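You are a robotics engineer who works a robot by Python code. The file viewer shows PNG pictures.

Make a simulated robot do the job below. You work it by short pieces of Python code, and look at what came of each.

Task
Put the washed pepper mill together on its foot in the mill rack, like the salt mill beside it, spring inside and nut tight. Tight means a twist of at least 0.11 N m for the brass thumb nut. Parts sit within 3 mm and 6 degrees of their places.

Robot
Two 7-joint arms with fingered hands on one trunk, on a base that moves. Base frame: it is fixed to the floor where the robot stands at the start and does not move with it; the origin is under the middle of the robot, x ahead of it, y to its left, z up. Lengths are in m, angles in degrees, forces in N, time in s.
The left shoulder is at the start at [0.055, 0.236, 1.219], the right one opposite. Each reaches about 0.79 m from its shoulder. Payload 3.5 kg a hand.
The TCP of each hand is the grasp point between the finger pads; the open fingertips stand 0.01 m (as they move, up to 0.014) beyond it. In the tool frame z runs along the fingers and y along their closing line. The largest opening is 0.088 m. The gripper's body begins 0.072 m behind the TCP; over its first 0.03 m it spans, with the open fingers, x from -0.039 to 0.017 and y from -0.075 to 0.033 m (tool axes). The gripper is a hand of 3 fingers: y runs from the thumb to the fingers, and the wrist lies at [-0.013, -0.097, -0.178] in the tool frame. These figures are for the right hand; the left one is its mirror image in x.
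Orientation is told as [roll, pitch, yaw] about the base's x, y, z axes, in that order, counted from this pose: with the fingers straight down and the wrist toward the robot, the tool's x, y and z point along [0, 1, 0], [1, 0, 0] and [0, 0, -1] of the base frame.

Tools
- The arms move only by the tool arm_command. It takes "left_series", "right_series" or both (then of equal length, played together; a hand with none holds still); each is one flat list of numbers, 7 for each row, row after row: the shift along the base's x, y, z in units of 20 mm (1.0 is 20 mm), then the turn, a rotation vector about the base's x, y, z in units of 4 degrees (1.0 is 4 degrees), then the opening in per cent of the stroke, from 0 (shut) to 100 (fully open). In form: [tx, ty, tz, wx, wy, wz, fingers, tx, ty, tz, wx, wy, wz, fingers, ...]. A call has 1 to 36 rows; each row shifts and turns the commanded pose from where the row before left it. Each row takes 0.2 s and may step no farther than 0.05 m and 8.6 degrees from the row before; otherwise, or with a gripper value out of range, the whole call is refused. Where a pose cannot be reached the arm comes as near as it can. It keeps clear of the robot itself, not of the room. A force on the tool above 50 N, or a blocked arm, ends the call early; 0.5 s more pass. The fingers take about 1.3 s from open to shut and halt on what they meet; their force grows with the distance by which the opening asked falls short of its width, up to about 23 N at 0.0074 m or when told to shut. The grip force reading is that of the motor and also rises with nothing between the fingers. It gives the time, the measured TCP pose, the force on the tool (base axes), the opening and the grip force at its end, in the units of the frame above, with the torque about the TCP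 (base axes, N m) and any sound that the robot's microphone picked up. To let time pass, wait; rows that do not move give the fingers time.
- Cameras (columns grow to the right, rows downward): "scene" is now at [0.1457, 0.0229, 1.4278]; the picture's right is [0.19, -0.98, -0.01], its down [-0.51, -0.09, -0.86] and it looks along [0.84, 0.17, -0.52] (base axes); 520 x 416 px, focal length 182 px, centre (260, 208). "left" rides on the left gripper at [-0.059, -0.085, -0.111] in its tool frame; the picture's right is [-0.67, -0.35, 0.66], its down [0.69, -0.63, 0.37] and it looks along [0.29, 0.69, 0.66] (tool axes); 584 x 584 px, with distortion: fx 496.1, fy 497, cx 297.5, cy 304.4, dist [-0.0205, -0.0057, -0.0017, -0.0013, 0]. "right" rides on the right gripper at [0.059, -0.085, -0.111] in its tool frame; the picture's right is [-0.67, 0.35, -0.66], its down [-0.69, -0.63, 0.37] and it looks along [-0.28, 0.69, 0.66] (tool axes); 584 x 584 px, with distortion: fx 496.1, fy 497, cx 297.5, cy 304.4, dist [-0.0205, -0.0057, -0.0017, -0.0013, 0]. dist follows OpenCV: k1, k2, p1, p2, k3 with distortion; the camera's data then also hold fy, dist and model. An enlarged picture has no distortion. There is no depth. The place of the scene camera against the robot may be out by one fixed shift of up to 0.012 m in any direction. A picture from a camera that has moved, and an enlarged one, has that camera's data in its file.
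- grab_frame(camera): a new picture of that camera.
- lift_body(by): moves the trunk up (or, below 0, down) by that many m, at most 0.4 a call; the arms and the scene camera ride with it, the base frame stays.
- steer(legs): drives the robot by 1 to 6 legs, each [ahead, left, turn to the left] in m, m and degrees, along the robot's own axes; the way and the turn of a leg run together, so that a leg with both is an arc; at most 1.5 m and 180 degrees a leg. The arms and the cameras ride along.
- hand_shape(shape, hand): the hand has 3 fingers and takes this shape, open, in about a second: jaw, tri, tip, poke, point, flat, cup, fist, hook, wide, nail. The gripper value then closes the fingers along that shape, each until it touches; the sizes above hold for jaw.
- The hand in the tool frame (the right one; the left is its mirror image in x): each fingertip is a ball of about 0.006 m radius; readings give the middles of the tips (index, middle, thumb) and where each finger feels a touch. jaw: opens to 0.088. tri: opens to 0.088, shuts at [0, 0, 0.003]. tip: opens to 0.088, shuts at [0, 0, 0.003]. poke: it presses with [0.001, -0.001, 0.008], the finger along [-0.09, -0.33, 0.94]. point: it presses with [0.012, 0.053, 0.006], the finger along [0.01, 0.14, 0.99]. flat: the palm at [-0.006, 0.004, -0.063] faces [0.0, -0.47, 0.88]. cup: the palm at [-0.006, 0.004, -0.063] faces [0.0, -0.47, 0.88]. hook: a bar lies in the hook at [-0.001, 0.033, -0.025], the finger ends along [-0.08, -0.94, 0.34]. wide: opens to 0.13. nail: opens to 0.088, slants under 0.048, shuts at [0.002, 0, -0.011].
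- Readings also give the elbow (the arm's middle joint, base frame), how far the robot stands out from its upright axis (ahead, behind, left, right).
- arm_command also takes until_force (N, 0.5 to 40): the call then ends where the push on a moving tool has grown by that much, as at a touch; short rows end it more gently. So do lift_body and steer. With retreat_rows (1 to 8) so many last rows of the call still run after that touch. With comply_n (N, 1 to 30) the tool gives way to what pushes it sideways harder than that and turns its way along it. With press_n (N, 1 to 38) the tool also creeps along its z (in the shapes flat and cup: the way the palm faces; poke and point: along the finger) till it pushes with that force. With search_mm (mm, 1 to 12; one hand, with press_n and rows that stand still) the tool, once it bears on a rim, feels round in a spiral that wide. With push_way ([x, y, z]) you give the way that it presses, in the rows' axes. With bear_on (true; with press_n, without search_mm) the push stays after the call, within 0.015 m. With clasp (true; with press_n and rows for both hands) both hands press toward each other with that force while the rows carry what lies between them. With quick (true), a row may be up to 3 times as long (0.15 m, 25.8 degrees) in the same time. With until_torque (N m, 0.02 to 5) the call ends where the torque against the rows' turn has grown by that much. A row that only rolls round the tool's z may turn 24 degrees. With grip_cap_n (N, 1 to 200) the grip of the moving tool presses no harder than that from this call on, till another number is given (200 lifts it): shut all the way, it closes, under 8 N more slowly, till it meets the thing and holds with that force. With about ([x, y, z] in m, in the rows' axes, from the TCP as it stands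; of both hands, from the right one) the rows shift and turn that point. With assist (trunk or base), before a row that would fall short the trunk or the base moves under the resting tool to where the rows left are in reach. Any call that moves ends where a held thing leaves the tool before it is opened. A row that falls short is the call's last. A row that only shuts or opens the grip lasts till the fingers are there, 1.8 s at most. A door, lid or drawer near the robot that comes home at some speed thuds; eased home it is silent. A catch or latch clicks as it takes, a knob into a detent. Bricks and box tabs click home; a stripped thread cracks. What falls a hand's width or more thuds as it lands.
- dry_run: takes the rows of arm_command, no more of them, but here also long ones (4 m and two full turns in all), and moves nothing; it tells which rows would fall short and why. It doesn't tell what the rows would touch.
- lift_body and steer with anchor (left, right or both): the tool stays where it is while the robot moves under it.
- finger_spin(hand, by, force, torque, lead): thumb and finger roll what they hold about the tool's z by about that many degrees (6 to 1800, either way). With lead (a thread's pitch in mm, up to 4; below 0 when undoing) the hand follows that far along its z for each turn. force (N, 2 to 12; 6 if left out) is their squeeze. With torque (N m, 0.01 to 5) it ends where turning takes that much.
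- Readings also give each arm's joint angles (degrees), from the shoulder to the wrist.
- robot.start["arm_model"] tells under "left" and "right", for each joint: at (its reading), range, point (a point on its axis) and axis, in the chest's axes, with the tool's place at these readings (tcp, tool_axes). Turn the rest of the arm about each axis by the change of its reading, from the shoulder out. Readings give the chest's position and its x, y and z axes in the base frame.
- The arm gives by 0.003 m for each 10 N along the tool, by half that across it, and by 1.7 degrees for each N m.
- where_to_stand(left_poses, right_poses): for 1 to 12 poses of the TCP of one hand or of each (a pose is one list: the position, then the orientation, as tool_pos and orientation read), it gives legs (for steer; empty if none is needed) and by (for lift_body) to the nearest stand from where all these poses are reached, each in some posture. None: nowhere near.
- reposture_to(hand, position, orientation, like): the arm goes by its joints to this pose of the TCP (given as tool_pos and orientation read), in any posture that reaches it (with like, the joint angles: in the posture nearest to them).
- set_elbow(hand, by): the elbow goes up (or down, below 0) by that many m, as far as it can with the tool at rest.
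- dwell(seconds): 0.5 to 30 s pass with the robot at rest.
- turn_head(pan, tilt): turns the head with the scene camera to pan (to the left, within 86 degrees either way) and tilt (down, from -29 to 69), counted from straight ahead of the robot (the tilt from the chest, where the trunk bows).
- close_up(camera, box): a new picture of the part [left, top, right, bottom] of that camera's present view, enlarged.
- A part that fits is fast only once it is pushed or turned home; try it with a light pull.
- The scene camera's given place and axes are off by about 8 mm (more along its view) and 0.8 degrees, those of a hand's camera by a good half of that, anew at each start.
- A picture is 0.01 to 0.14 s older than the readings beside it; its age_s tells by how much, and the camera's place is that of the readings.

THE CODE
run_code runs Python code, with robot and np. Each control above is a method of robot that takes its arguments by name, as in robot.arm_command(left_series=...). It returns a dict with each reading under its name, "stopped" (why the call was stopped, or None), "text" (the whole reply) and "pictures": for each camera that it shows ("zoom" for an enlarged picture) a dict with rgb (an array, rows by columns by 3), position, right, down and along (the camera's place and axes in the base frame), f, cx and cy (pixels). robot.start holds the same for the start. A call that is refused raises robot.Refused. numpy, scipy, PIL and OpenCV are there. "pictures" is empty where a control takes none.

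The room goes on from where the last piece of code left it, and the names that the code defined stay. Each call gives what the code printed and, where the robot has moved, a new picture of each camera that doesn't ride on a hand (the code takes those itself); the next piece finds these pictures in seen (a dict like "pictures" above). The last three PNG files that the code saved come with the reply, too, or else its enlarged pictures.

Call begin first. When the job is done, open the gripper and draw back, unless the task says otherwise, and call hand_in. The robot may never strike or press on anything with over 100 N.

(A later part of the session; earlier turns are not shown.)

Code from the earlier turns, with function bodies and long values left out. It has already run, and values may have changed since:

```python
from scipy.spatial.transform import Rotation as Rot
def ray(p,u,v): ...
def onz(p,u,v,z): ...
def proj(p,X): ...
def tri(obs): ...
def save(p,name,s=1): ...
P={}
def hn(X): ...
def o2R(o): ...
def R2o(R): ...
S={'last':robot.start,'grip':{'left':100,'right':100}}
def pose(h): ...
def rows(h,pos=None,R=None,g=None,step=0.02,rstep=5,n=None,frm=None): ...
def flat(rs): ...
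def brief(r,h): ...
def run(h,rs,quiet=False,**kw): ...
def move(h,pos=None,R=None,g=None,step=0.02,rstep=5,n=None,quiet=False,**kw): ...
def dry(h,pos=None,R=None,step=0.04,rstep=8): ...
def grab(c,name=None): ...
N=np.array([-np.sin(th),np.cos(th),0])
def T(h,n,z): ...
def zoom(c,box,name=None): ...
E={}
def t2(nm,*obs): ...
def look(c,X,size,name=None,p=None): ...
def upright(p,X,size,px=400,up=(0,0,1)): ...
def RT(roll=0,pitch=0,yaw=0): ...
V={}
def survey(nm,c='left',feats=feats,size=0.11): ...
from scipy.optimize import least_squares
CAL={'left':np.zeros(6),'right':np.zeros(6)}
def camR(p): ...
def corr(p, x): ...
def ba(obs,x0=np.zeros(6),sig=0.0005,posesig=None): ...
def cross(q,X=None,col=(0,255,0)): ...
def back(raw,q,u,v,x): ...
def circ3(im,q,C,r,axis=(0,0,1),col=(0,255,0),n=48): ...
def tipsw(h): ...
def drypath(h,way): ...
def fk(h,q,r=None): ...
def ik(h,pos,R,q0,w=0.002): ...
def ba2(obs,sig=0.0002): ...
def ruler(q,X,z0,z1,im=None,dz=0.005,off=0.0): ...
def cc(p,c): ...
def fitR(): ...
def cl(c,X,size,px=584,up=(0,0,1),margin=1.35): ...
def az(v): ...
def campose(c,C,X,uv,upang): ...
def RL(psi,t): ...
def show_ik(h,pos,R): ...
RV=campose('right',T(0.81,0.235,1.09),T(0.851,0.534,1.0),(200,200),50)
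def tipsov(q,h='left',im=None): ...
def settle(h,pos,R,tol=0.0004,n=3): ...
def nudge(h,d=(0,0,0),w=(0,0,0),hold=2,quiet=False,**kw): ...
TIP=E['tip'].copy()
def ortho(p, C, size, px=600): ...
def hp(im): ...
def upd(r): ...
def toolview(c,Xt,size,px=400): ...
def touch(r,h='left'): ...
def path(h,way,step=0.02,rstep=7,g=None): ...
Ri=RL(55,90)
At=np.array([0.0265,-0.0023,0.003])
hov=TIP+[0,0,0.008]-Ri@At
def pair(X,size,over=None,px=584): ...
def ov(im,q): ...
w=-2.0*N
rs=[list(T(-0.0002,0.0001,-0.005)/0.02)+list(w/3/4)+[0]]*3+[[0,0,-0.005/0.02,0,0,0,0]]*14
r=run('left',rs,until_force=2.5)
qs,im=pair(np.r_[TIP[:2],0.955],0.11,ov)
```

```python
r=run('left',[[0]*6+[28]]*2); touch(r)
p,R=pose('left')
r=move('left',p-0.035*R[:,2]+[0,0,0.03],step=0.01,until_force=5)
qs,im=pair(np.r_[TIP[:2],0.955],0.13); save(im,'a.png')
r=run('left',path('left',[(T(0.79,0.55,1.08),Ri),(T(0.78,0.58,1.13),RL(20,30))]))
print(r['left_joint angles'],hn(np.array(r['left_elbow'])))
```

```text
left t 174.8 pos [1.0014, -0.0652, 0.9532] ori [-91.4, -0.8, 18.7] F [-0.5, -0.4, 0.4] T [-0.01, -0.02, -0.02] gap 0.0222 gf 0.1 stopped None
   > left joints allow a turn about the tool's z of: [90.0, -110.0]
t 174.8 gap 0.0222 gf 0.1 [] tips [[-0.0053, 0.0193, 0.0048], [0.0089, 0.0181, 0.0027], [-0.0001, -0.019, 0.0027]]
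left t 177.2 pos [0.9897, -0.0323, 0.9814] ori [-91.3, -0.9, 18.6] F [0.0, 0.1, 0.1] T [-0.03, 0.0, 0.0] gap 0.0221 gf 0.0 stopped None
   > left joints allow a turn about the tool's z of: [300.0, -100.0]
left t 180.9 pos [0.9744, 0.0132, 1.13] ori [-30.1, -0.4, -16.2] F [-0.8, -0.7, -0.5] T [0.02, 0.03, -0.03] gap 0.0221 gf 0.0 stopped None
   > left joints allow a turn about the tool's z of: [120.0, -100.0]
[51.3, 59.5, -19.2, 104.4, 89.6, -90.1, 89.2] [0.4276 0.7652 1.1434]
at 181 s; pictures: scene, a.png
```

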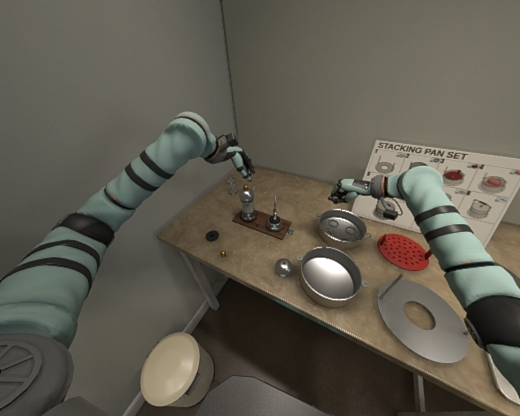

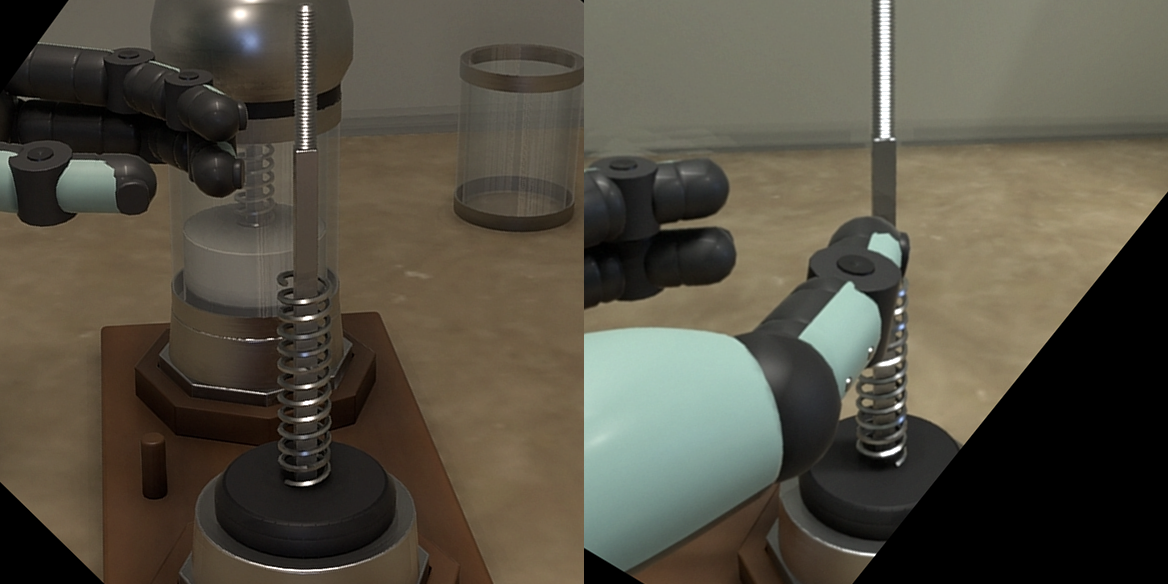

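```python
pr=cc(grab('right'),'right'); E['glass']=T(0.97,0.81,0.89)
drypath('left',[(T(0.84,0.74,1.11),RT(0,0,0)),(T(0.92,0.72,1.10),RT(0,0,45))])
move('left',T(0.84,0.74,1.11),RT(0,0,0),g=80); survey('g0',feats=['glass'],size=0.16)
move('left',T(0.90,0.70,1.10),RT(0,-5,55)); survey('g1',feats=['glass'],size=0.16)
qg=[upright(cc(V[k]['z']['glass'],'left'),E['glass'],0.12,584) for k in ('g0','g1')]
save(np.hstack([cross(q) for q in qg]),'a.png'); save(np.hstack([V[k]['full']['rgb'] for k in ('g0','g1')]),'b.png')
```

```text
[2, 5] every row is in reach
left 
left t 183.8 pos [1.115, 0.102, 1.1105] ori [-0.5, -0.1, -35.9] F [0.5, 0.1, -0.3] T [0.02, 0.01, 0.0] gap 0.0717 gf 0.0 stopped None
   > left joints allow a turn about the tool's z of: [40.0, -100.0]
g0 ['glass'] elbow [0.4753 0.7386 1.1786]
left t 187.8 pos [1.1394, 0.0387, 1.1006] ori [0.2, -4.7, 18.9] F [0.6, 0.2, 0.3] T [-0.01, 0.02, -0.02] gap 0.0717 gf 0.0 stopped None
   > left joints allow a turn about the tool's z of: [80.0, -20.0]
g1 ['glass'] elbow [0.5444 0.6472 1.2025]
at 189 s; pictures: scene, a.png, b.png
```

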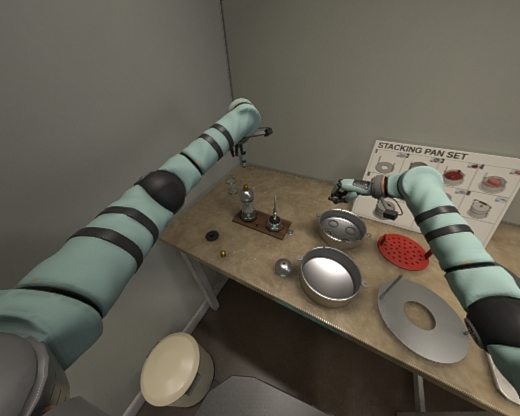

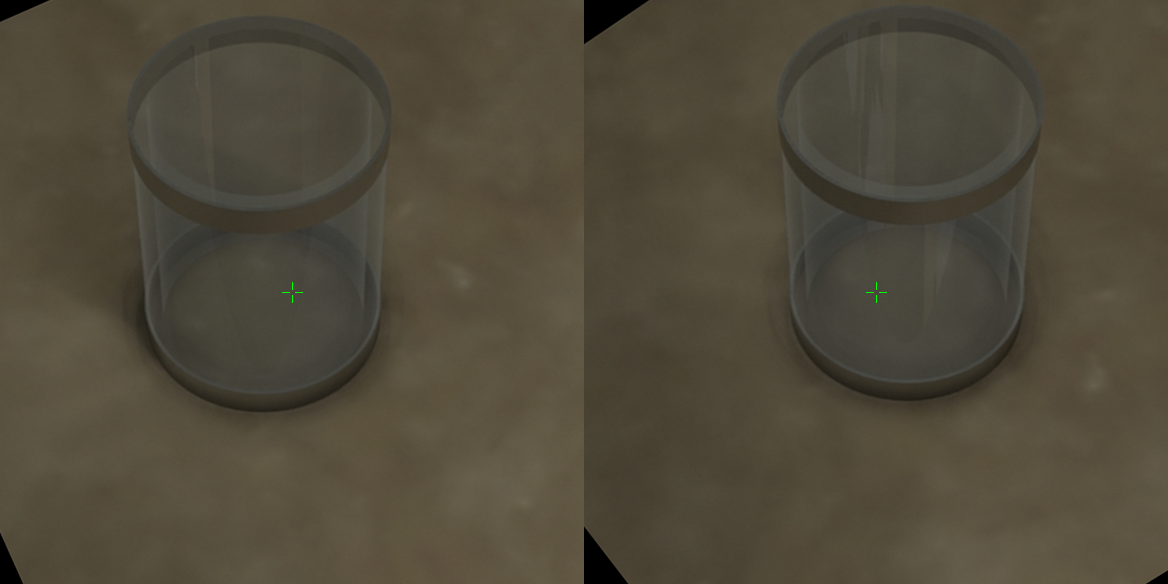

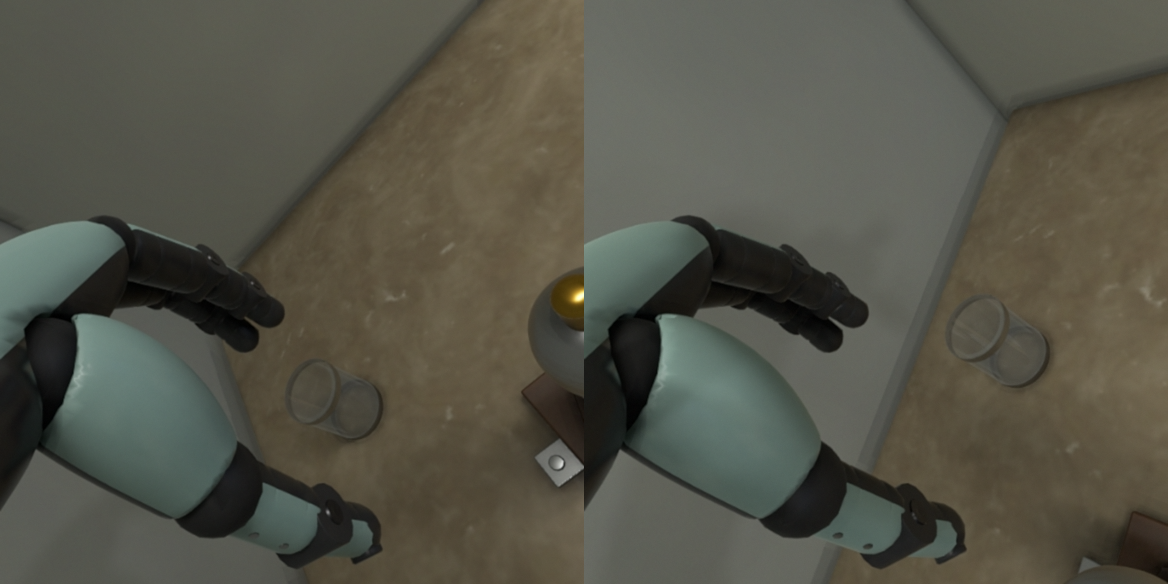

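```python
def fitcirc(obs,C0,r0,fixz=None,fixr=None):
    def f(x):
        z=x[2] if fixz is None else fixz; r=x[3] if fixr is None else fixr
        return np.r_[[(np.linalg.norm(onz(q,u,v,z)[:2]-x[:2])-r)*1e3 for q,pts in obs for u,v in pts],(x[2]-C0[2])*1,(x[3]-r0)*1]
    s=least_squares(f,np.r_[C0,r0],x_scale=0.001); C=np.r_[s.x[:2],s.x[2] if fixz is None else fixz]
    print('circle',hn(C),'r',round(s.x[3],4),'res',np.round(s.fun[:-2],2)); return C,s.x[3]
G,rg=fitcirc([(qg[0],[(127,112),(391,112),(259,15),(259,209)]),(qg[1],[(194,104),(459,104),(326,5),(326,201)])],T(0.98,0.81,0.925),0.026)
for q,uv in [(qg[0],(263,412)),(qg[1],(323,401))]:
    zs=np.arange(0.85,0.875,0.0002); print(zs[np.argmin([abs(np.linalg.norm(onz(q,*uv,z)[:2]-G[:2])-rg) for z in zs])])
g1=cc(V['g1']['full'],'left'); print('wall',hn(onz(g1,935-584,290,0.861)),hn(onz(g1,1008-584,122,0.861)))
for psi,t in [(0,25),(20,25),(40,25),(40,0)]:
    print(psi,t); show_ik('left',G-[0,0,0.015],RL(psi,t)); show_ik('left',T(0.851,0.534,1.08),RL(psi,t)); show_ik('left',T(0.851,0.534,0.95),RL(psi,t))
```

```text
circle [0.9816 0.8254 0.927 ] r 0.0259 res [-0.45  0.44 -1.29  1.16 -0.45  0.4   1.32 -1.13]
0.8577999999999991
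0.8611999999999987
wall [1.033  0.9501 0.861 ] [1.2388 0.9405 0.861 ]
0 25
[0.9816 0.8254 0.912 ] [ 71.  40. -79.  11. 153. -36. -27.] 108.86 elbow [0.5276 0.6649 1.1454] wrist [0.7667 0.807  1.073 ]
[0.851 0.534 1.08 ] [ 59.  38. -17.  78.  87. -92.  55.] 0.0 elbow [0.5034 0.6796 1.1082] wrist [0.7541 0.6207 1.2358]
[0.851 0.534 0.95 ] [ 49.  34. -23.  73.  78. -73.  42.] 0.0 elbow [0.4759 0.6723 1.0559] wrist [0.7541 0.6207 1.1058]
20 25
[0.9816 0.8254 0.912 ] [ 72.  39. -85.  11. 146. -27.  -6.] 85.99 elbow [0.5303 0.6584 1.1419] wrist [0.7719 0.7944 1.0661]
[0.851 0.534 1.08 ] [ 58.  42. -25.  88.  75. -92.  85.] 0.0 elbow [0.4952 0.6941 1.1141] wrist [0.7303 0.5823 1.2358]
[0.851 0.534 0.95 ] [ 48.  39. -33.  83.  61. -71.  78.] 0.0 elbow [0.4673 0.6903 1.0639] wrist [0.7303 0.5823 1.1058]
40 25
[0.9816 0.8254 0.912 ] [ 73.  37. -88.  11. 121. -22.  31.] 68.4 elbow [0.5349 0.6487 1.1399] wrist [0.7808 0.7755 1.062 ]
[0.851 0.534 1.08 ] [  60.   40.  -30.   92.   67. -105.  114.] 0.0 elbow [0.5042 0.6832 1.1154] wrist [0.7211 0.5381 1.2358]
[0.851 0.534 0.95 ] [ 49.  37. -36.  88.  49. -85. 109.] 0.0 elbow [0.4743 0.6779 1.0594] wrist [0.7211 0.5381 1.1058]
40 0
[0.9816 0.8254 0.912 ] [ 76.  33. -89.  11.  87. -32.  51.] 76.52 elbow [0.5467 0.6289 1.1483] wrist [0.8033 0.737  1.0775]
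[0.851 0.534 1.08 ] [  73.   33.  -39.   77.   76. -128.  114.] 0.0 elbow [0.5467 0.6345 1.1581] wrist [0.7686 0.4815 1.2578]
[0.851 0.534 0.95 ] [  62.   30.  -44.   74.   58. -109.  108.] 0.0 elbow [0.5252 0.6305 1.0944] wrist [0.7686 0.4815 1.1278]
at 189 s; pictures: none, as the robot has not moved
```

```python
print('shoulder',hn(fk('left',S['last']['left_joint angles'])[2][1]))
for psi,t in [(50,45),(70,35),(70,50),(50,60)]:
    print(psi,t); show_ik('left',G-[0,0,0.015],RL(psi,t))
    r=robot.where_to_stand(left_poses=[list(map(float,np.r_[X,R2o(RL(psi,t))])) for X in (G-[0,0,0.015],G+[0,0,0.05],T(0.851,0.534,1.08),T(0.851,0.534,0.95))]); print(r['text'])
for psi,t in [(40,25),(50,35)]:
    r=robot.where_to_stand(left_poses=[list(map(float,np.r_[X,R2o(RL(psi,t))])) for X in (G-[0,0,0.015],G+[0,0,0.05],T(0.851,0.534,1.08),T(0.851,0.534,0.95))]); print(psi,t,r['text'])
```

```text
shoulder [0.2768 0.5147 1.2241]
50 45
[0.9816 0.8254 0.912 ] [ 69.  37. -86.  11. 144. -14.  22.] 58.55 elbow [0.5271 0.654  1.1255] wrist [0.766  0.7855 1.0349]
legs: [[0.15, 0.0, 0.0]]
by: -0.1
70 35
[0.9816 0.8254 0.912 ] [ 72.  34. -89.  11.  79. -23.  99.] 50.51 elbow [0.5396 0.634  1.1324] wrist [0.7899 0.7467 1.0475]
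legs: [[0.15, 0.0, 0.0]]
by: -0.1
70 50
[0.9816 0.8254 0.912 ] [ 70.  34. -90.  11.  71. -10. 111.] 42.56 elbow [0.5322 0.6395 1.1195] wrist [0.7759 0.7574 1.023 ]
legs: [[0.075, 0.0, 0.0]]
by: -0.2
50 60
[0.9816 0.8254 0.912 ] [ 67.  38. -93.  11.  20.  14. 150.] 61.67 elbow [0.5192 0.6587 1.1128] wrist [0.751  0.7945 1.0108]
legs: [[0.075, 0.075, 0.0]]
by: -0.2
40 25 legs: [[0.15, 0.075, 0.0]]
by: -0.1
50 35 legs: [[0.15, 0.0, 0.0]]
by: -0.1
at 189 s; pictures: scene
```

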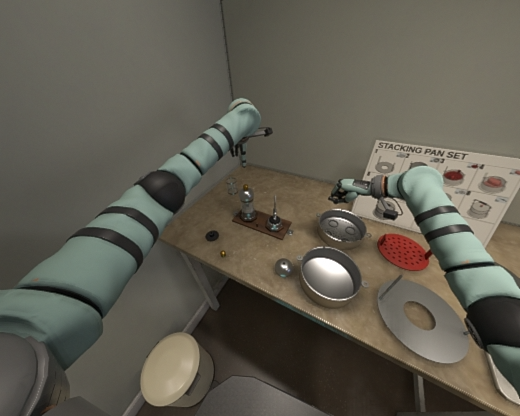

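```python
import copy
real=S['last']; hd=np.radians(real['robot x, y, heading'][2]); fwd=np.array([np.cos(hd),np.sin(hd),0])
fake=dict(real); fake['chest position']=list(np.array(real['chest position'])+0.12*fwd+[0,0,-0.02]); S['last']=fake
for psi,t in [(40,25),(50,25),(50,35)]:
    print(psi,t); show_ik('left',G-[0,0,0.015],RL(psi,t)); show_ik('left',T(0.851,0.534,1.08),RL(psi,t)); show_ik('left',T(0.851,0.534,0.95),RL(psi,t))
print('disc,dome,nut')
for X in (T(0.70,0.725,0.88),T(0.691,0.433,0.88),T(0.649,0.637,0.875),T(0.851,0.534,1.04)): show_ik('left',X,RL(10,0))
show_ik('right',*RV)
S['last']=real
p=corr(P['lb'],CAL['left'])
# trunk front: bellows silhouette in the first floor picture
print(hn(np.r_[real['robot x, y, heading'][:2],0]))
upd(robot.turn_head(pan=0,tilt=69)); save(grab('scene'),'a.png',1.5); upd(robot.turn_head(pan=20,tilt=42))
```

```text
40 25
[0.9816 0.8254 0.912 ] [ 51.  47. -21.  46.  70. -55.  49.] 0.0 elbow [0.5789 0.7398 1.0798] wrist [0.8516 0.8296 1.0678]
[0.851 0.534 1.08 ] [  59.   58.  -37.  123.   84. -116.  141.] 0.0 elbow [0.576  0.7656 1.1371] wrist [0.7211 0.5381 1.2358]
[0.851 0.534 0.95 ] [  36.   43.  -32.  120.   55. -106.  126.] 0.0 elbow [0.5295 0.7315 1.0139] wrist [0.7211 0.5381 1.1058]
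50 25
[0.9816 0.8254 0.912 ] [ 50.  49. -27.  52.  61. -57.  71.] 0.0 elbow [0.5724 0.7456 1.0801] wrist [0.8529 0.8069 1.0678]
[0.851 0.534 1.08 ] [  67.   59.  -47.  123.   88. -123.  159.] 0.0 elbow [0.5898 0.7604 1.1651] wrist [0.7224 0.5155 1.2358]
[0.851 0.534 0.95 ] [  35.   36.  -30.  119.   54. -120.  137.] 0.0 elbow [0.5364 0.702  0.9908] wrist [0.7224 0.5155 1.1058]
50 35
[0.9816 0.8254 0.912 ] [ 45.  49. -21.  54.  64. -48.  66.] 0.0 elbow [0.5558 0.7497 1.0639] wrist [0.8332 0.8235 1.0504]
[0.851 0.534 1.08 ] [  51.   52.  -31.  127.   76. -123.  154.] 0.0 elbow [0.5702 0.7539 1.0926] wrist [0.7027 0.532  1.2184]
[0.851 0.534 0.95 ] [  29.   37.  -28.  122.   43. -105.  133.] 0.0 elbow [0.5058 0.7096 0.9774] wrist [0.7026 0.532  1.0884]
disc,dome,nut
[0.7   0.725 0.88 ] [ 30.  98. -60. 126.  42. -44.  89.] 0.0 elbow [0.3954 0.8349 1.2211] wrist [0.6024 0.7207 1.0578]
[0.691 0.433 0.88 ] [  33.   36.  -59.  137.   58. -135.  127.] 0.0 elbow [0.5221 0.6946 0.9753] wrist [0.5934 0.4287 1.0578]
[0.649 0.637 0.875] [-13.  39.  -0. 141.  53. -97.  58.] 1.54 elbow [0.292  0.712  0.9602] wrist [0.5528 0.6341 1.0523]
[0.851 0.534 1.04 ] [  61.   54.  -42.  116.   86. -114.  101.] 0.0 elbow [0.5916 0.7512 1.1322] wrist [0.7534 0.5297 1.2178]
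[0.884  0.3506 1.0359] [ 48.  26. -21.  96.  99. -79. -11.] 0.0 elbow [0.6929 0.0061 1.0162] wrist [0.871  0.1853 1.1529]
[0.2552 0.2722 0.    ]
at 192 s; pictures: scene, a.png
```

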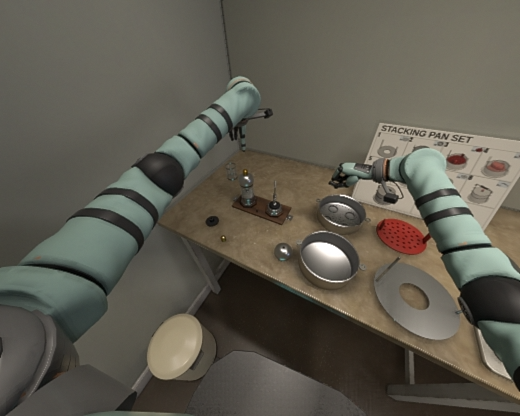

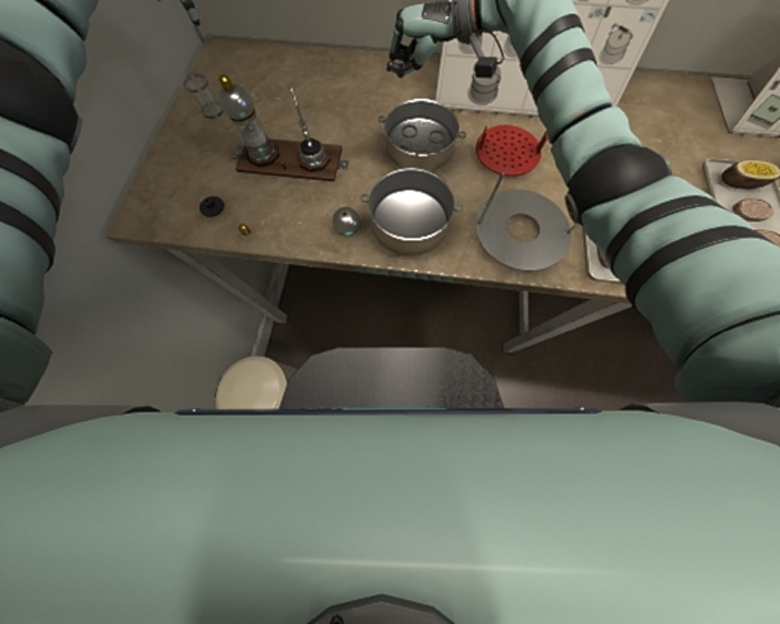

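```python
p,R=pose('right'); move('right',p-0.07*fwd+[0,0,0.05],R)
r=upd(robot.set_elbow(hand='right',by=0.08)); print(r['stopped'],hn(np.array(r['right_elbow'])),r['right_joint angles'])
move('left',T(0.82,0.70,1.12),RL(40,25))
r=upd(robot.steer(legs=[[0.10,0,0]])); print(r['stopped'],r['robot x, y, heading'],hn(np.array(r['right_elbow'])),hn(np.array(r['left_elbow'])),hn(pose('right')[0]),hn(pose('left')[0]))
upd(robot.dwell(seconds=1))
save(np.hstack([grab('right')['rgb'],grab('left')['rgb']]),'a.png')
```

```text
right t 193.0 pos [0.8578, -0.2045, 1.0868] ori [-4.4, -26.4, 49.7] F [0.3, -0.6, 0.8] T [-0.03, 0.03, -0.01] gap 0.0805 gf 0.0 stopped None
   > right joints allow a turn about the tool's z of: [140.0, -90.0]
None [ 0.6176 -0.0461  1.1587] [69.7, 43.5, -50.1, 83.7, 121.6, -52.1, -27.2]
left t 196.1 pos [1.0751, 0.0851, 1.1193] ori [-24.9, 0.1, 4.2] F [-0.4, 0.0, -0.6] T [-0.02, 0.0, -0.02] gap 0.0717 gf 0.1 stopped None
   > left joints allow a turn about the tool's z of: [110.0, -70.0]
None [0.4563, 0.0261, -28.1] [ 0.7143 -0.0334  1.1596] [0.5384 0.7714 1.1396] [0.9148 0.3537 1.0863] [0.9177 0.7156 1.119 ]
at 199 s; pictures: scene, a.png
```

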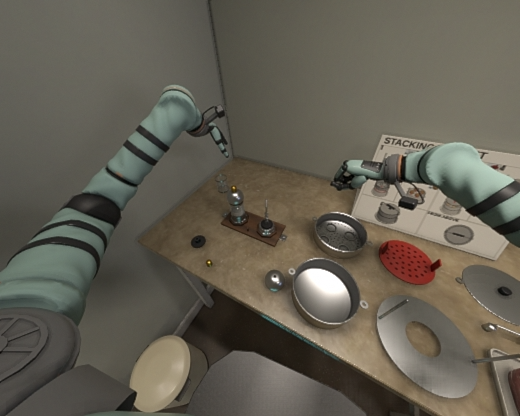

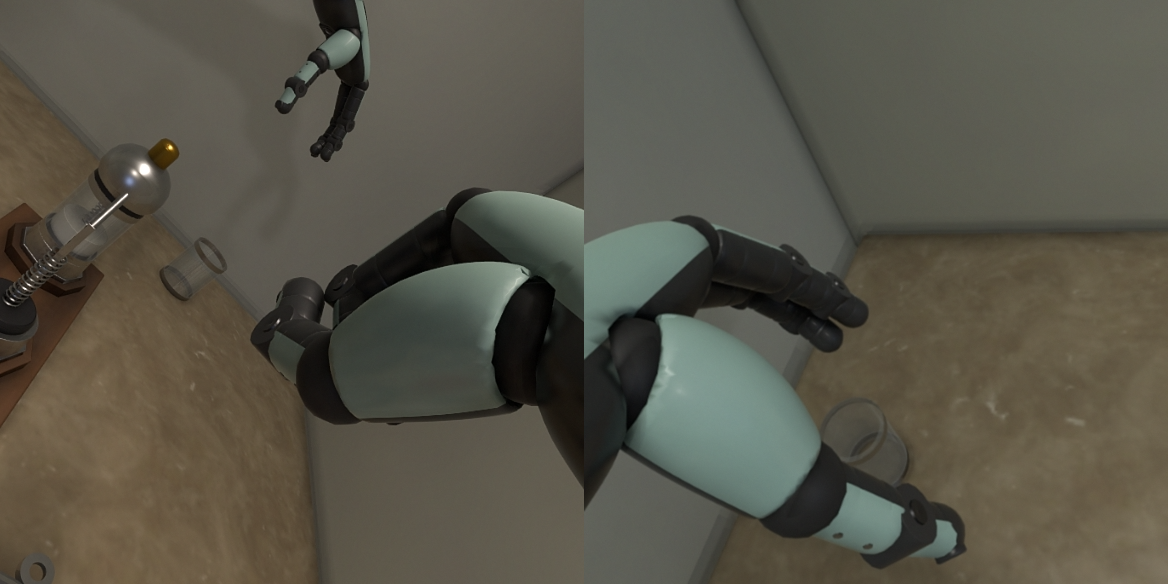

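```python
RV=campose('right',T(0.88,0.245,1.08),T(0.851,0.534,0.985),(190,210),50)
drypath('right',[RV]); move('right',*RV); print(hn(np.array(S['last']['right_elbow'])))
Rg=RL(45,30); gp=G-[0,0,0.018]-Rg@np.array([0.001,0,0.003])
drypath('left',[(gp+[0,0,0.07],Rg),(gp,Rg)])
run('left',path('left',[(gp+T(-0.02,-0.02,0.14),Rg),(gp+[0,0,0.06],Rg)],g=92)); r=upd(robot.dwell(seconds=0.8)); print(r['left_joint angles'],hn(np.array(r['left_elbow'])),r['left_fingertips'])
def ovg(im,q):
    circ3(im,q,G,0.026,col=(255,0,0),n=90); circ3(im,q,G-[0,0,0.066],0.026,col=(255,0,0),n=90); tipsov(q,im=im)
qs,im=pair(G,0.15,ovg); save(im,'a.png')
```

```text
[1] every row is in reach
right 
right t 200.2 pos [0.9694, -0.2391, 1.0272] ori [-4.5, -26.3, 63.5] F [-0.1, -0.6, -0.2] T [0.0, 0.02, 0.01] gap 0.0805 gf 0.1 stopped None
   > right joints allow a turn about the tool's z of: [40.0, -30.0]
[0.723  0.0335 1.1256]
[2, 3] every row is in reach
left 
left t 202.9 pos [1.282, 0.0908, 0.9725] ori [-29.9, 0.1, 9.0] F [-0.4, -0.4, 1.1] T [-0.03, 0.01, -0.03] gap 0.0804 gf 0.0 stopped None
   > left joints allow a turn about the tool's z of: [30.0, -40.0]
[54.1, 45.6, -14.8, 44.9, 65.7, -58.5, 54.4] [0.5685 0.7329 1.1112] [[-0.0051, 0.0451, 0.0047], [0.0093, 0.0454, 0.0025], [-0.0003, -0.0473, 0.0017]]
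at 204 s; pictures: scene, a.png
```

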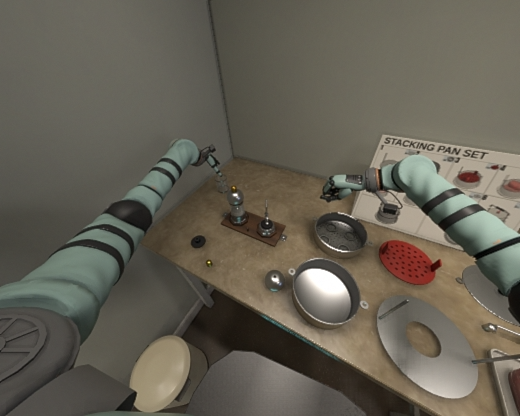

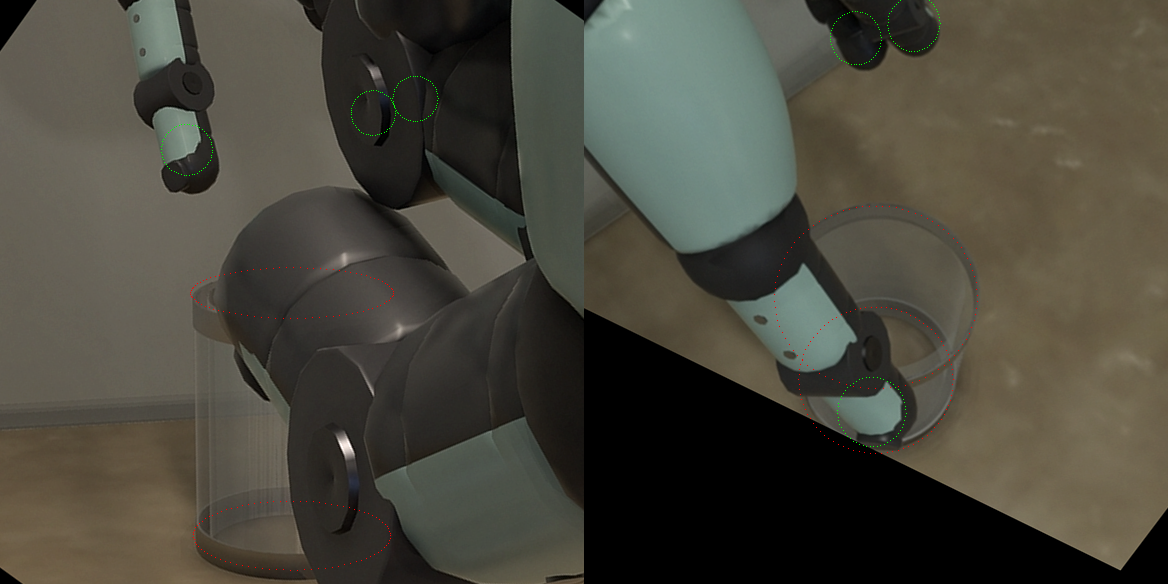

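```python
r=move('left',gp+T(0.0005,-0.0005,0),Rg,step=0.006,until_force=4); print(hn(pose('left')[0]-gp)*1e3)
if not r['stopped']:
    r=run('left',[[0]*6+[0]]*3,grip_cap_n=8); r=upd(robot.dwell(seconds=0.8)); touch(r); brief(r,'left')
q=cl('left',G-[0,0,0.02],0.12); im=np.clip(q['rgb']*1.4,0,255).astype('u1'); ovg(im,q); save(im,'a.png')
```

```text
left t 207.1 pos [1.2795, 0.0901, 0.9115] ori [-30.1, 0.1, 9.2] F [-0.5, 0.3, 0.6] T [0.01, 0.02, 0.0] gap 0.0804 gf 0.0 stopped None
   > left joints allow a turn about the tool's z of: [10.0, -30.0]
[ 1.0696 -0.8962 -0.5972]
left t 209.5 pos [1.2795, 0.0902, 0.9115] ori [-30.1, 0.0, 9.2] F [-0.3, -0.5, 0.8] T [0.03, -0.05, 0.03] gap 0.0559 gf 7.7 stopped None
   > left_touch: [[-0.0049, 0.0245, -0.0161], [0.0084, 0.0239, 0.0048], [-0.0002, -0.026, 0.0034]]
   > left joints allow a turn about the tool's z of: [10.0, -30.0]
t 210.3 gap 0.0552 gf 8.3 ['left_touch: [[-0.0056, 0.0253, -0.0163], [0.0081, 0.0234, 0.0042], [-0.0008, -0.0267, 0.003]]'] tips [[-0.004, 0.0365, 0.0061], [0.0096, 0.0279, 0.0029], [-0.0004, -0.0316, 0.0021]]
left t 210.3 pos [1.2794, 0.0902, 0.9114] ori [-30.1, 0.0, 9.2] F [-0.6, -0.2, -0.5] T [0.01, -0.03, 0.01] gap 0.0552 gf 8.3 stopped None
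   > left_touch: [[-0.0056, 0.0253, -0.0163], [0.0081, 0.0234, 0.0042], [-0.0008, -0.0267, 0.003]]
at 210 s; pictures: scene, a.png
```

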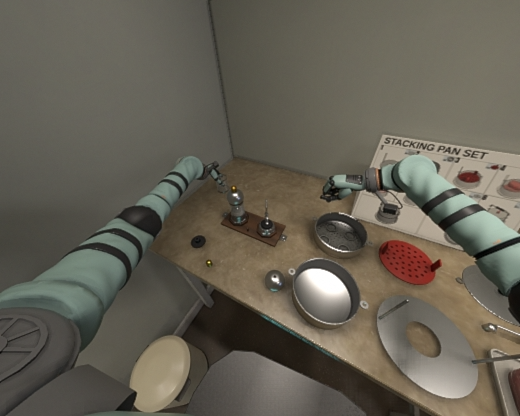

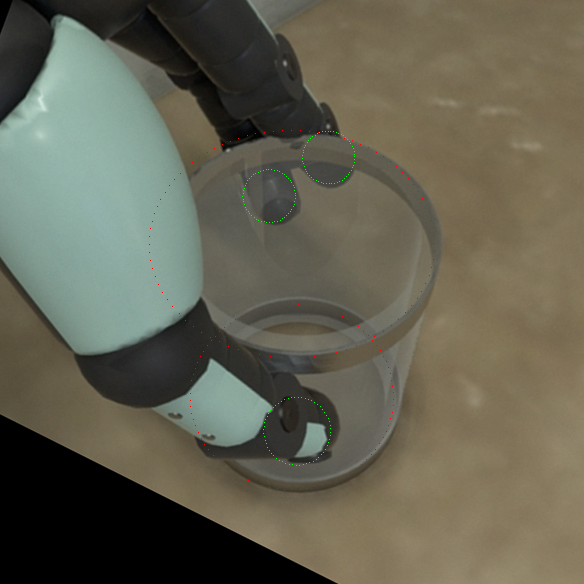

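```python
p,R=pose('left'); Gt=R.T@(G-p); Gax=R.T@np.array([0,0,1.]); print(Gt,Gax)
def ovt(im,q):
    p,R=pose('left')
    for d in (0,0.066): circ3(im,q,p+R@(Gt-d*Gax),0.026,R@Gax,col=(255,0,0),n=90)
def tv():
    p,R=pose('left'); q=cl('left',p+R@(Gt-0.025*Gax),0.10,400); im=np.clip(q['rgb']*1.5,0,255).astype('u1'); ovt(im,q); return im
ims=[tv()]
r=move('left',p+[0,0,0.007],step=0.003); touch(r); ims.append(tv())
r=upd(robot.dwell(seconds=5)); touch(r); print(r['left_mean force']); ims.append(tv())
save(np.hstack(ims),'a.png')
```

```text
[-0.0073 -0.     -0.0138] [-0.5015  0.     -0.8652]
left t 211.4 pos [1.2795, 0.092, 0.9191] ori [-30.1, 0.1, 9.2] F [-0.4, -0.3, -0.9] T [-0.03, -0.03, -0.05] gap 0.0551 gf 8.3 stopped None
   > left_touch: [[-0.0054, 0.0247, -0.0159], [0.0082, 0.0236, 0.0044], [0.0, -0.0257, 0.0022]]
   > left joints allow a turn about the tool's z of: [10.0, -30.0]
t 211.4 gap 0.0551 gf 8.3 ['left_touch: [[-0.0054, 0.0247, -0.0159], [0.0082, 0.0236, 0.0044], [0.0, -0.0257, 0.0022]]'] tips [[-0.005, 0.0346, 0.0059], [0.0087, 0.0285, 0.0038], [0.0002, -0.0301, 0.0015]]
t 216.4 gap 0.0563 gf 7.7 ['left_touch: [[-0.0048, 0.025, -0.0161], [0.0078, 0.0257, 0.0048], [-0.0005, -0.0254, 0.003]]'] tips [[-0.0042, 0.036, 0.0062], [0.0087, 0.0285, 0.0038], [-0.0003, -0.0307, 0.003]]
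[0.09, 0.11, -0.41]
at 216 s; pictures: scene, a.png
```

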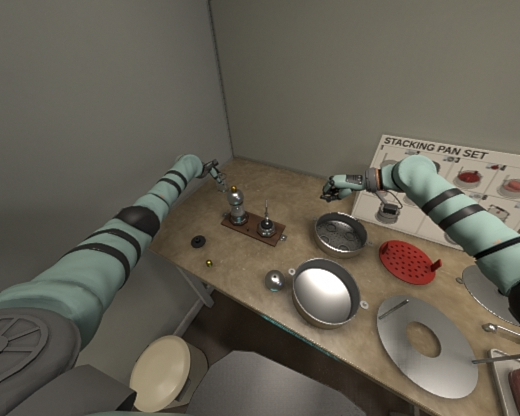

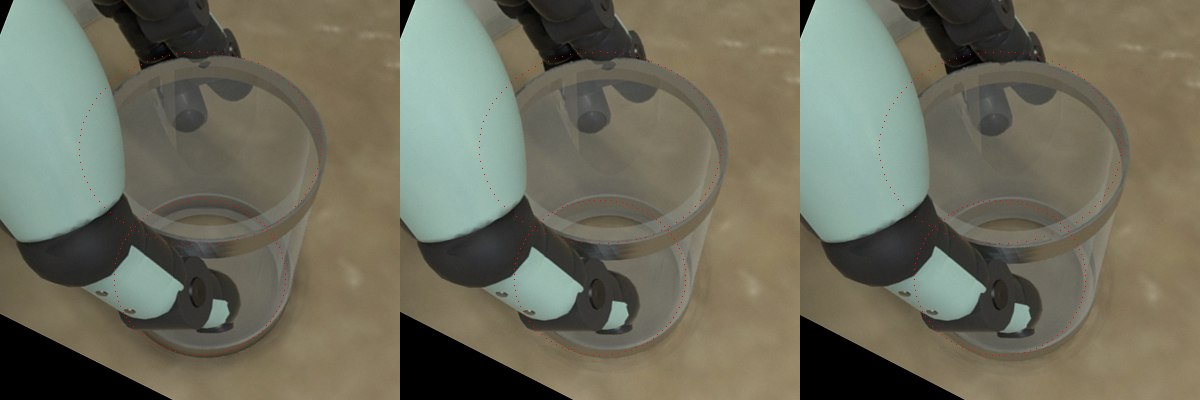

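```python
p,R=pose('left')
r=move('left',p-[0,0,0.011],step=0.002,until_force=2.5); print(hn(pose('left')[0]))
r=run('left',[[0]*6+[80]]*2); upd(robot.dwell(seconds=0.5))
q=cl('left',G-[0,0,0.015],0.10,700); im=np.clip(q['rgb']*1.6,0,255).astype('u1'); ovg(im,q); save(im,'a.png'); qg2=q
```

```text
left t 218.2 pos [1.2797, 0.0912, 0.9113] ori [-30.1, 0.0, 9.2] F [0.6, -0.5, 0.7] T [-0.02, -0.04, 0.01] gap 0.0564 gf 8.0 stopped stopped in row 6 (left hand): the force on the tool changed by as much as was asked; the commanded pose now lies on the row's line, as far along as the tool got
   > left_touch: [[-0.0062, 0.0253, -0.0158], [0.0075, 0.0242, 0.0041], [-0.0005, -0.0263, 0.0037]]
   > left joints allow a turn about the tool's z of: [10.0, -30.0]
   > stopped in row 6 (left hand): the force on the tool changed by as much as was asked; the commanded pose now lies on the row's line, as far along as the tool got
[0.9817 0.826  0.9113]
left t 219.9 pos [1.2797, 0.0914, 0.911] ori [-30.1, 0.0, 9.2] F [-0.6, 0.8, 0.7] T [-0.03, 0.01, 0.0] gap 0.074 gf 0.1 stopped None
   > left joints allow a turn about the tool's z of: [10.0, -30.0]
at 220 s; pictures: scene, a.png
```

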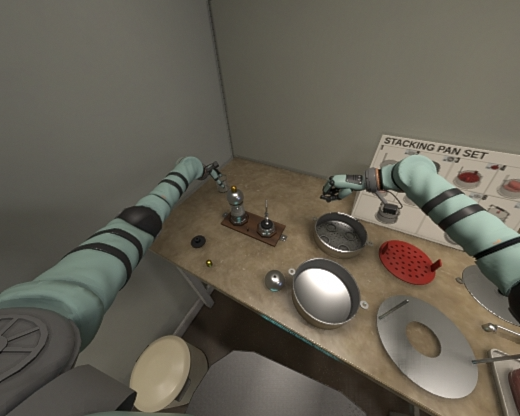

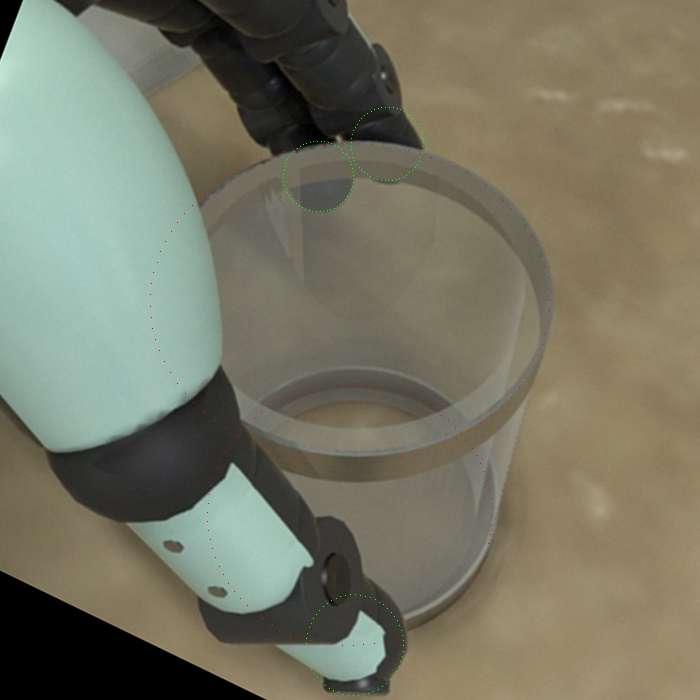

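```python
nudge('left',T(-0.0004,0.0,0.0085))
r=run('left',[[0]*6+[0]]*3,grip_cap_n=8); r=upd(robot.dwell(seconds=0.8)); touch(r)
p,R=pose('left'); Gt=R.T@(G-p); Gax=R.T@np.array([0,0,1.]); print(Gt,hn(p))
ims=[tv()]
r=move('left',p+[0,0,0.007],step=0.003); touch(r); ims.append(tv())
r=upd(robot.dwell(seconds=6)); touch(r); print(r['left_mean force']); ims.append(tv())
save(np.hstack(ims),'a.png')
```

```text
asked [-0.4 -0.   8.5] went [-0.5227 -1.4922  8.8   ] rot [0. 0. 0.] at [0.9811 0.8246 0.9198] None
left t 223.1 pos [1.2785, 0.0904, 0.9195] ori [-30.1, 0.1, 9.2] F [0.5, -0.5, 0.6] T [0.06, 0.02, -0.02] gap 0.0449 gf 7.4 stopped None
   > left_touch: [[-0.0049, 0.0213, 0.0028], [0.0075, 0.0222, 0.0039], [0.0004, -0.0283, 0.0031]]
   > left joints allow a turn about the tool's z of: [10.0, -30.0]
t 223.9 gap 0.0442 gf 8.0 ['left_touch: [[-0.0048, 0.0222, 0.0025], [0.0067, 0.0218, 0.0031], [0.0, -0.0292, 0.003]]'] tips [[-0.0049, 0.026, 0.0031], [0.0091, 0.026, 0.0029], [-0.0002, -0.0325, 0.0016]]
[-0.0035  0.0008 -0.0066] [0.9812 0.8246 0.9195]
left t 224.9 pos [1.2782, 0.0911, 0.9267] ori [-30.1, 0.0, 9.2] F [0.0, -0.4, -0.3] T [-0.01, -0.03, 0.03] gap 0.0442 gf 8.5 stopped None
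   > left_touch: [[-0.0053, 0.0217, 0.0028], [0.0084, 0.0224, 0.0039], [-0.0002, -0.029, 0.0028]]
   > left joints allow a turn about the tool's z of: [20.0, -30.0]
t 224.9 gap 0.0442 gf 8.5 ['left_touch: [[-0.0053, 0.0217, 0.0028], [0.0084, 0.0224, 0.0039], [-0.0002, -0.029, 0.0028]]'] tips [[-0.0049, 0.026, 0.0031], [0.0091, 0.026, 0.0029], [-0.0002, -0.0325, 0.0016]]
t 230.9 gap 0.0459 gf 7.9 ['left_touch: [[-0.0047, 0.0214, 0.0035], [0.0076, 0.0226, 0.0036], [0.0003, -0.0298, 0.0037]]'] tips [[-0.0047, 0.0245, 0.003], [0.0091, 0.026, 0.0029], [0.0, -0.0332, 0.0031]]
[0.12, 0.06, -0.44]
at 231 s; pictures: scene, a.png
```

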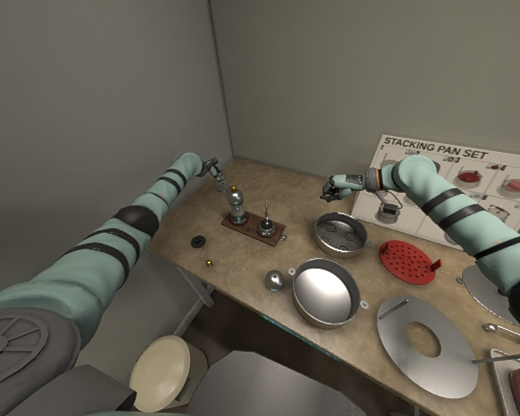

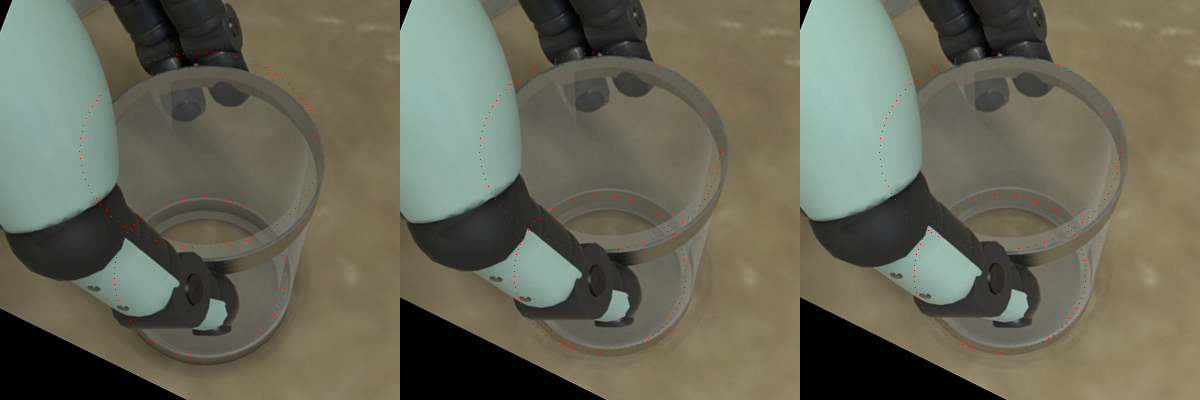

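```python
p,R=pose('left'); over=np.r_[TIP[:2],1.10]-R@np.array([0.0005,-0.003,0])*[1,1,0]
way=[(p+T(-0.02,-0.01,0.09),Rg),(T(0.94,0.78,1.115),Rg),(T(0.91,0.58,1.115),Rg),(over,Rg,0.012)]
drypath('left',[w[:2] for w in way])
r=run('left',path('left',way,step=0.02)); r=upd(robot.dwell(seconds=0.8)); touch(r); print(r['left_joint angles'],hn(np.array(r['left_elbow'])))
def ovt2(im,q): ovt(im,q); circ3(im,q,TIP,0.0025,n=20); circ3(im,q,np.r_[TIP[:2],0.99],0.0025,n=20)
qs,im=pair(TIP+[0,0,0.04],0.125,ovt2); save(im,'a.png'); qs1=(qs,pose('left'))
```

```text
[1, 3, 6, 7] every row is in reach
left 
left t 237.8 pos [1.0075, -0.0695, 1.0992] ori [-29.9, 0.1, 8.6] F [-0.9, 0.5, -0.9] T [-0.01, 0.0, -0.02] gap 0.0461 gf 8.2 stopped None
   > left_touch: [[-0.004, 0.0222, 0.0025], [0.007, 0.0219, 0.0039], [-0.0002, -0.0287, 0.0035]]
   > left joints allow a turn about the tool's z of: [330.0, -20.0]
t 238.6 gap 0.0461 gf 7.7 ['left_touch: [[-0.004, 0.0225, 0.0035], [0.0078, 0.0221, 0.004], [-0.0001, -0.0292, 0.0033]]'] tips [[-0.0037, 0.0248, 0.0033], [0.0085, 0.0265, 0.0041], [0.0, -0.0332, 0.0031]]
[52.9, 48.3, -27.8, 119.9, 77.8, -121.9, 141.0] [0.5602 0.7387 1.1079]
at 239 s; pictures: scene, a.png
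```

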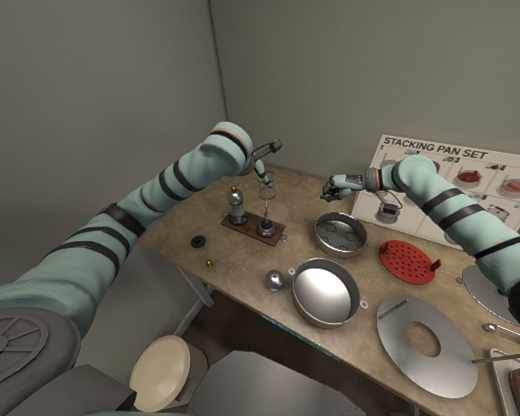

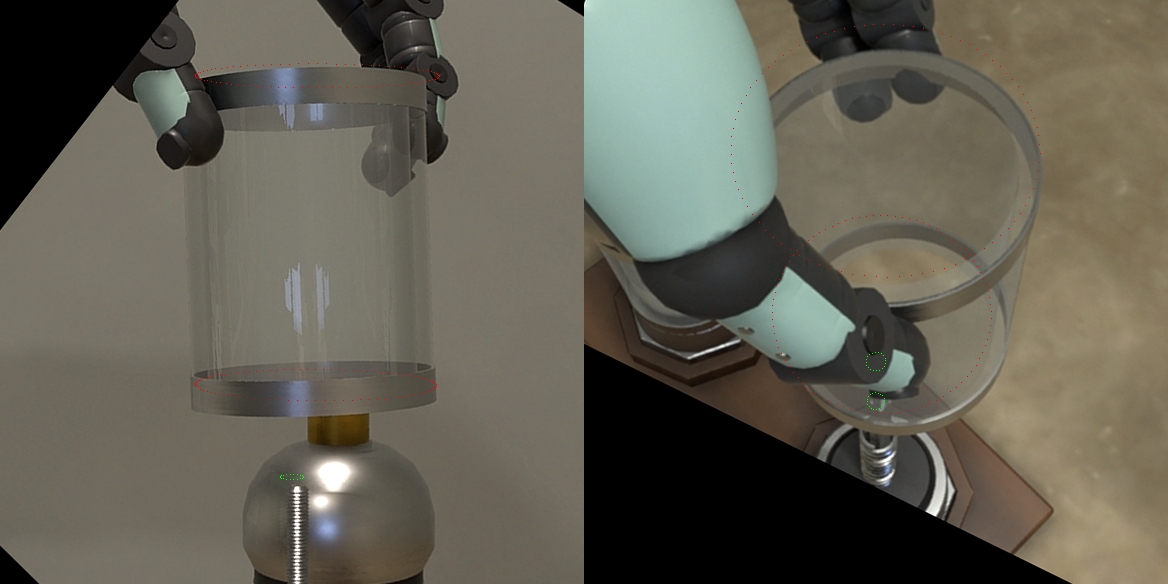

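```python
def anchor(q,X,u,v):
    # shift the camera so that X falls on (u,v)
    o,d=ray(q,u,v); e=(X-o)-d*((X-o)@d); q=dict(q); q['position']=o+e; return q
def raycirc(q,u,v,C,a,r):
    # distance (m) between a pixel's ray and a circle, signed by inside/outside in the picture
    e=np.cross(a,[0.3,0.8,0.1]); e/=np.linalg.norm(e); g=np.cross(a,e); t=np.linspace(0,2*np.pi,1440)[:,None]
    W=C+r*(np.cos(t)*e+np.sin(t)*g); o,d=ray(q,u,v); return np.min(np.linalg.norm(np.cross(W-o,d),axis=1))
def raycyl(q,u,v,C,a,r):
    o,d=ray(q,u,v); n=np.cross(d,a); n/=np.linalg.norm(n); return abs((C-o)@n)-r
def fittube(circs,sils,C0,L=0.066,r=0.026):
    def un(x): a=np.array([x[3],x[4],1.]); return x[:3],a/np.linalg.norm(a)
    def f(x):
        C,a=un(x); return 1e3*np.r_[[raycirc(q,u,v,C+a*dz,a,r) for q,dz,pts in circs for u,v in pts],[raycyl(q,u,v,C,a,r) for q,pts in sils for u,v in pts]]
    s=least_squares(f,np.r_[C0,0,0],x_scale=[1e-3]*3+[0.02]*2,diff_step=None,jac='3-point',loss='soft_l1',f_scale=0.5); C,a=un(s.x)
    print('bottom',hn(C),'top',hn(C+L*a),'tilt deg (h,n)',np.degrees(hn(a)[:2]),np.round(s.fun,1)); return C,a
qr=anchor(qs[0],TIP,297,488); ql=qs[1]
Cb,ax=fittube([(ql,0.066,[(900-584,49),(1000-584,85),(1042-584,170),(900-584,304),(790-584,97)]),(ql,0,[(905-584,436),(975-584,405),(830-584,412)]),(qr,0.066,[(310,68)]),(qr,0,[(315,416)])],
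   [(qr,[(191,390),(437,385),(426,90),(184,175)])],np.r_[TIP[:2],1.04])
p,R=pose('left'); Gax=R.T@ax; Gt=R.T@(Cb+0.066*ax-p); print(Gt,Gax)
ims=[]
for q in (qr,ql):
    im=np.clip(q['rgb']*1.3,0,255).astype('u1'); ovt2(im,q); ims.append(im)
save(np.hstack(ims),'a.png')
```

```text
bottom [0.8554 0.5303 1.0399] top [0.8527 0.5331 1.1058] tilt deg (h,n) [-2.3565  2.4157] [ 0.2  0.1  0.   0.5  2.6  0.1  0.4  0.4  0.5  0.3  0.1 -0.2 -0.4 -0.1]
[-0.0032 -0.0042 -0.006 ] [-0.4466 -0.0014 -0.8948]
at 239 s; pictures: a.png
```

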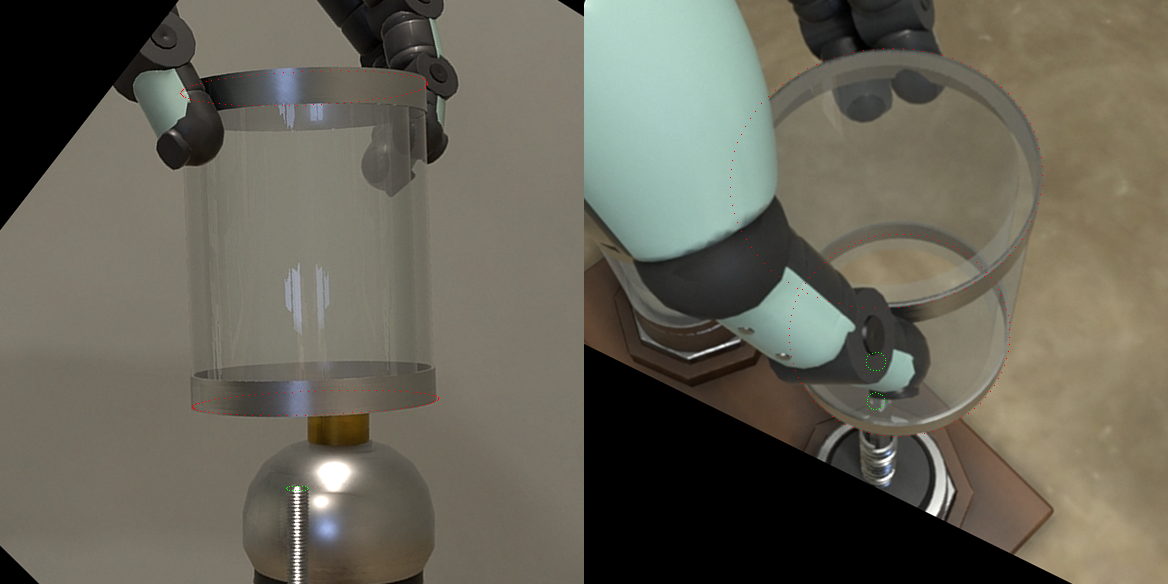

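```python
def align(R,a_tool):
    a=R@a_tool; w=np.cross(a,[0,0,1.]); s=np.linalg.norm(w)
    return Rot.from_rotvec(w/s*np.arcsin(s)).as_matrix()@R
Rt=align(pose('left')[1],Gax); Bt=Gt-0.066*Gax
def at(z,dx=np.zeros(3)): return np.r_[TIP[:2],z]+dx-Rt@Bt
r=move('left',at(1.03),Rt,step=0.005,quiet=True)
r=move('left',at(0.918),Rt,step=0.008,until_force=3); r=upd(robot.dwell(seconds=0.6)); touch(r); print(hn(pose('left')[0]-at(0.918))*1e3,hn(np.array(r['left_elbow'])))
def ovt3(im,q):
    ovt(im,q); circ3(im,q,TIP,0.0025,n=20); circ3(im,q,np.r_[TIP[:2],0.900],0.026,n=90); circ3(im,q,np.r_[TIP[:2],0.908],0.021,n=90)
qs,im=pair(np.r_[TIP[:2],0.935],0.11,ovt3); save(im,'a.png')
pz=zoom('scene',[222,185,310,255],'z7'); save(pz,'b.png',1.5)
```

```text
left t 244.7 pos [1.0056, -0.0667, 0.9772] ori [-26.5, 0.2, 8.7] F [0.2, -0.1, -0.8] T [-0.01, -0.05, 0.02] gap 0.0455 gf 7.8 stopped None
   > left_touch: [[-0.0037, 0.0219, 0.0032], [0.0069, 0.0219, 0.0042], [-0.0002, -0.0293, 0.0024]]
   > left joints allow a turn about the tool's z of: [70.0, -30.0]
t 245.3 gap 0.0445 gf 8.1 ['left_touch: [[-0.0054, 0.0224, 0.0028], [0.0072, 0.0218, 0.0037], [-0.0007, -0.0286, 0.0027]]'] tips [[-0.0066, 0.025, 0.0031], [0.0098, 0.0261, 0.003], [0.0, -0.0332, 0.0031]]
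[-1.0833  0.527   0.1048] [0.5236 0.7309 1.053 ]
at 245 s; pictures: scene, a.png, b.png
```

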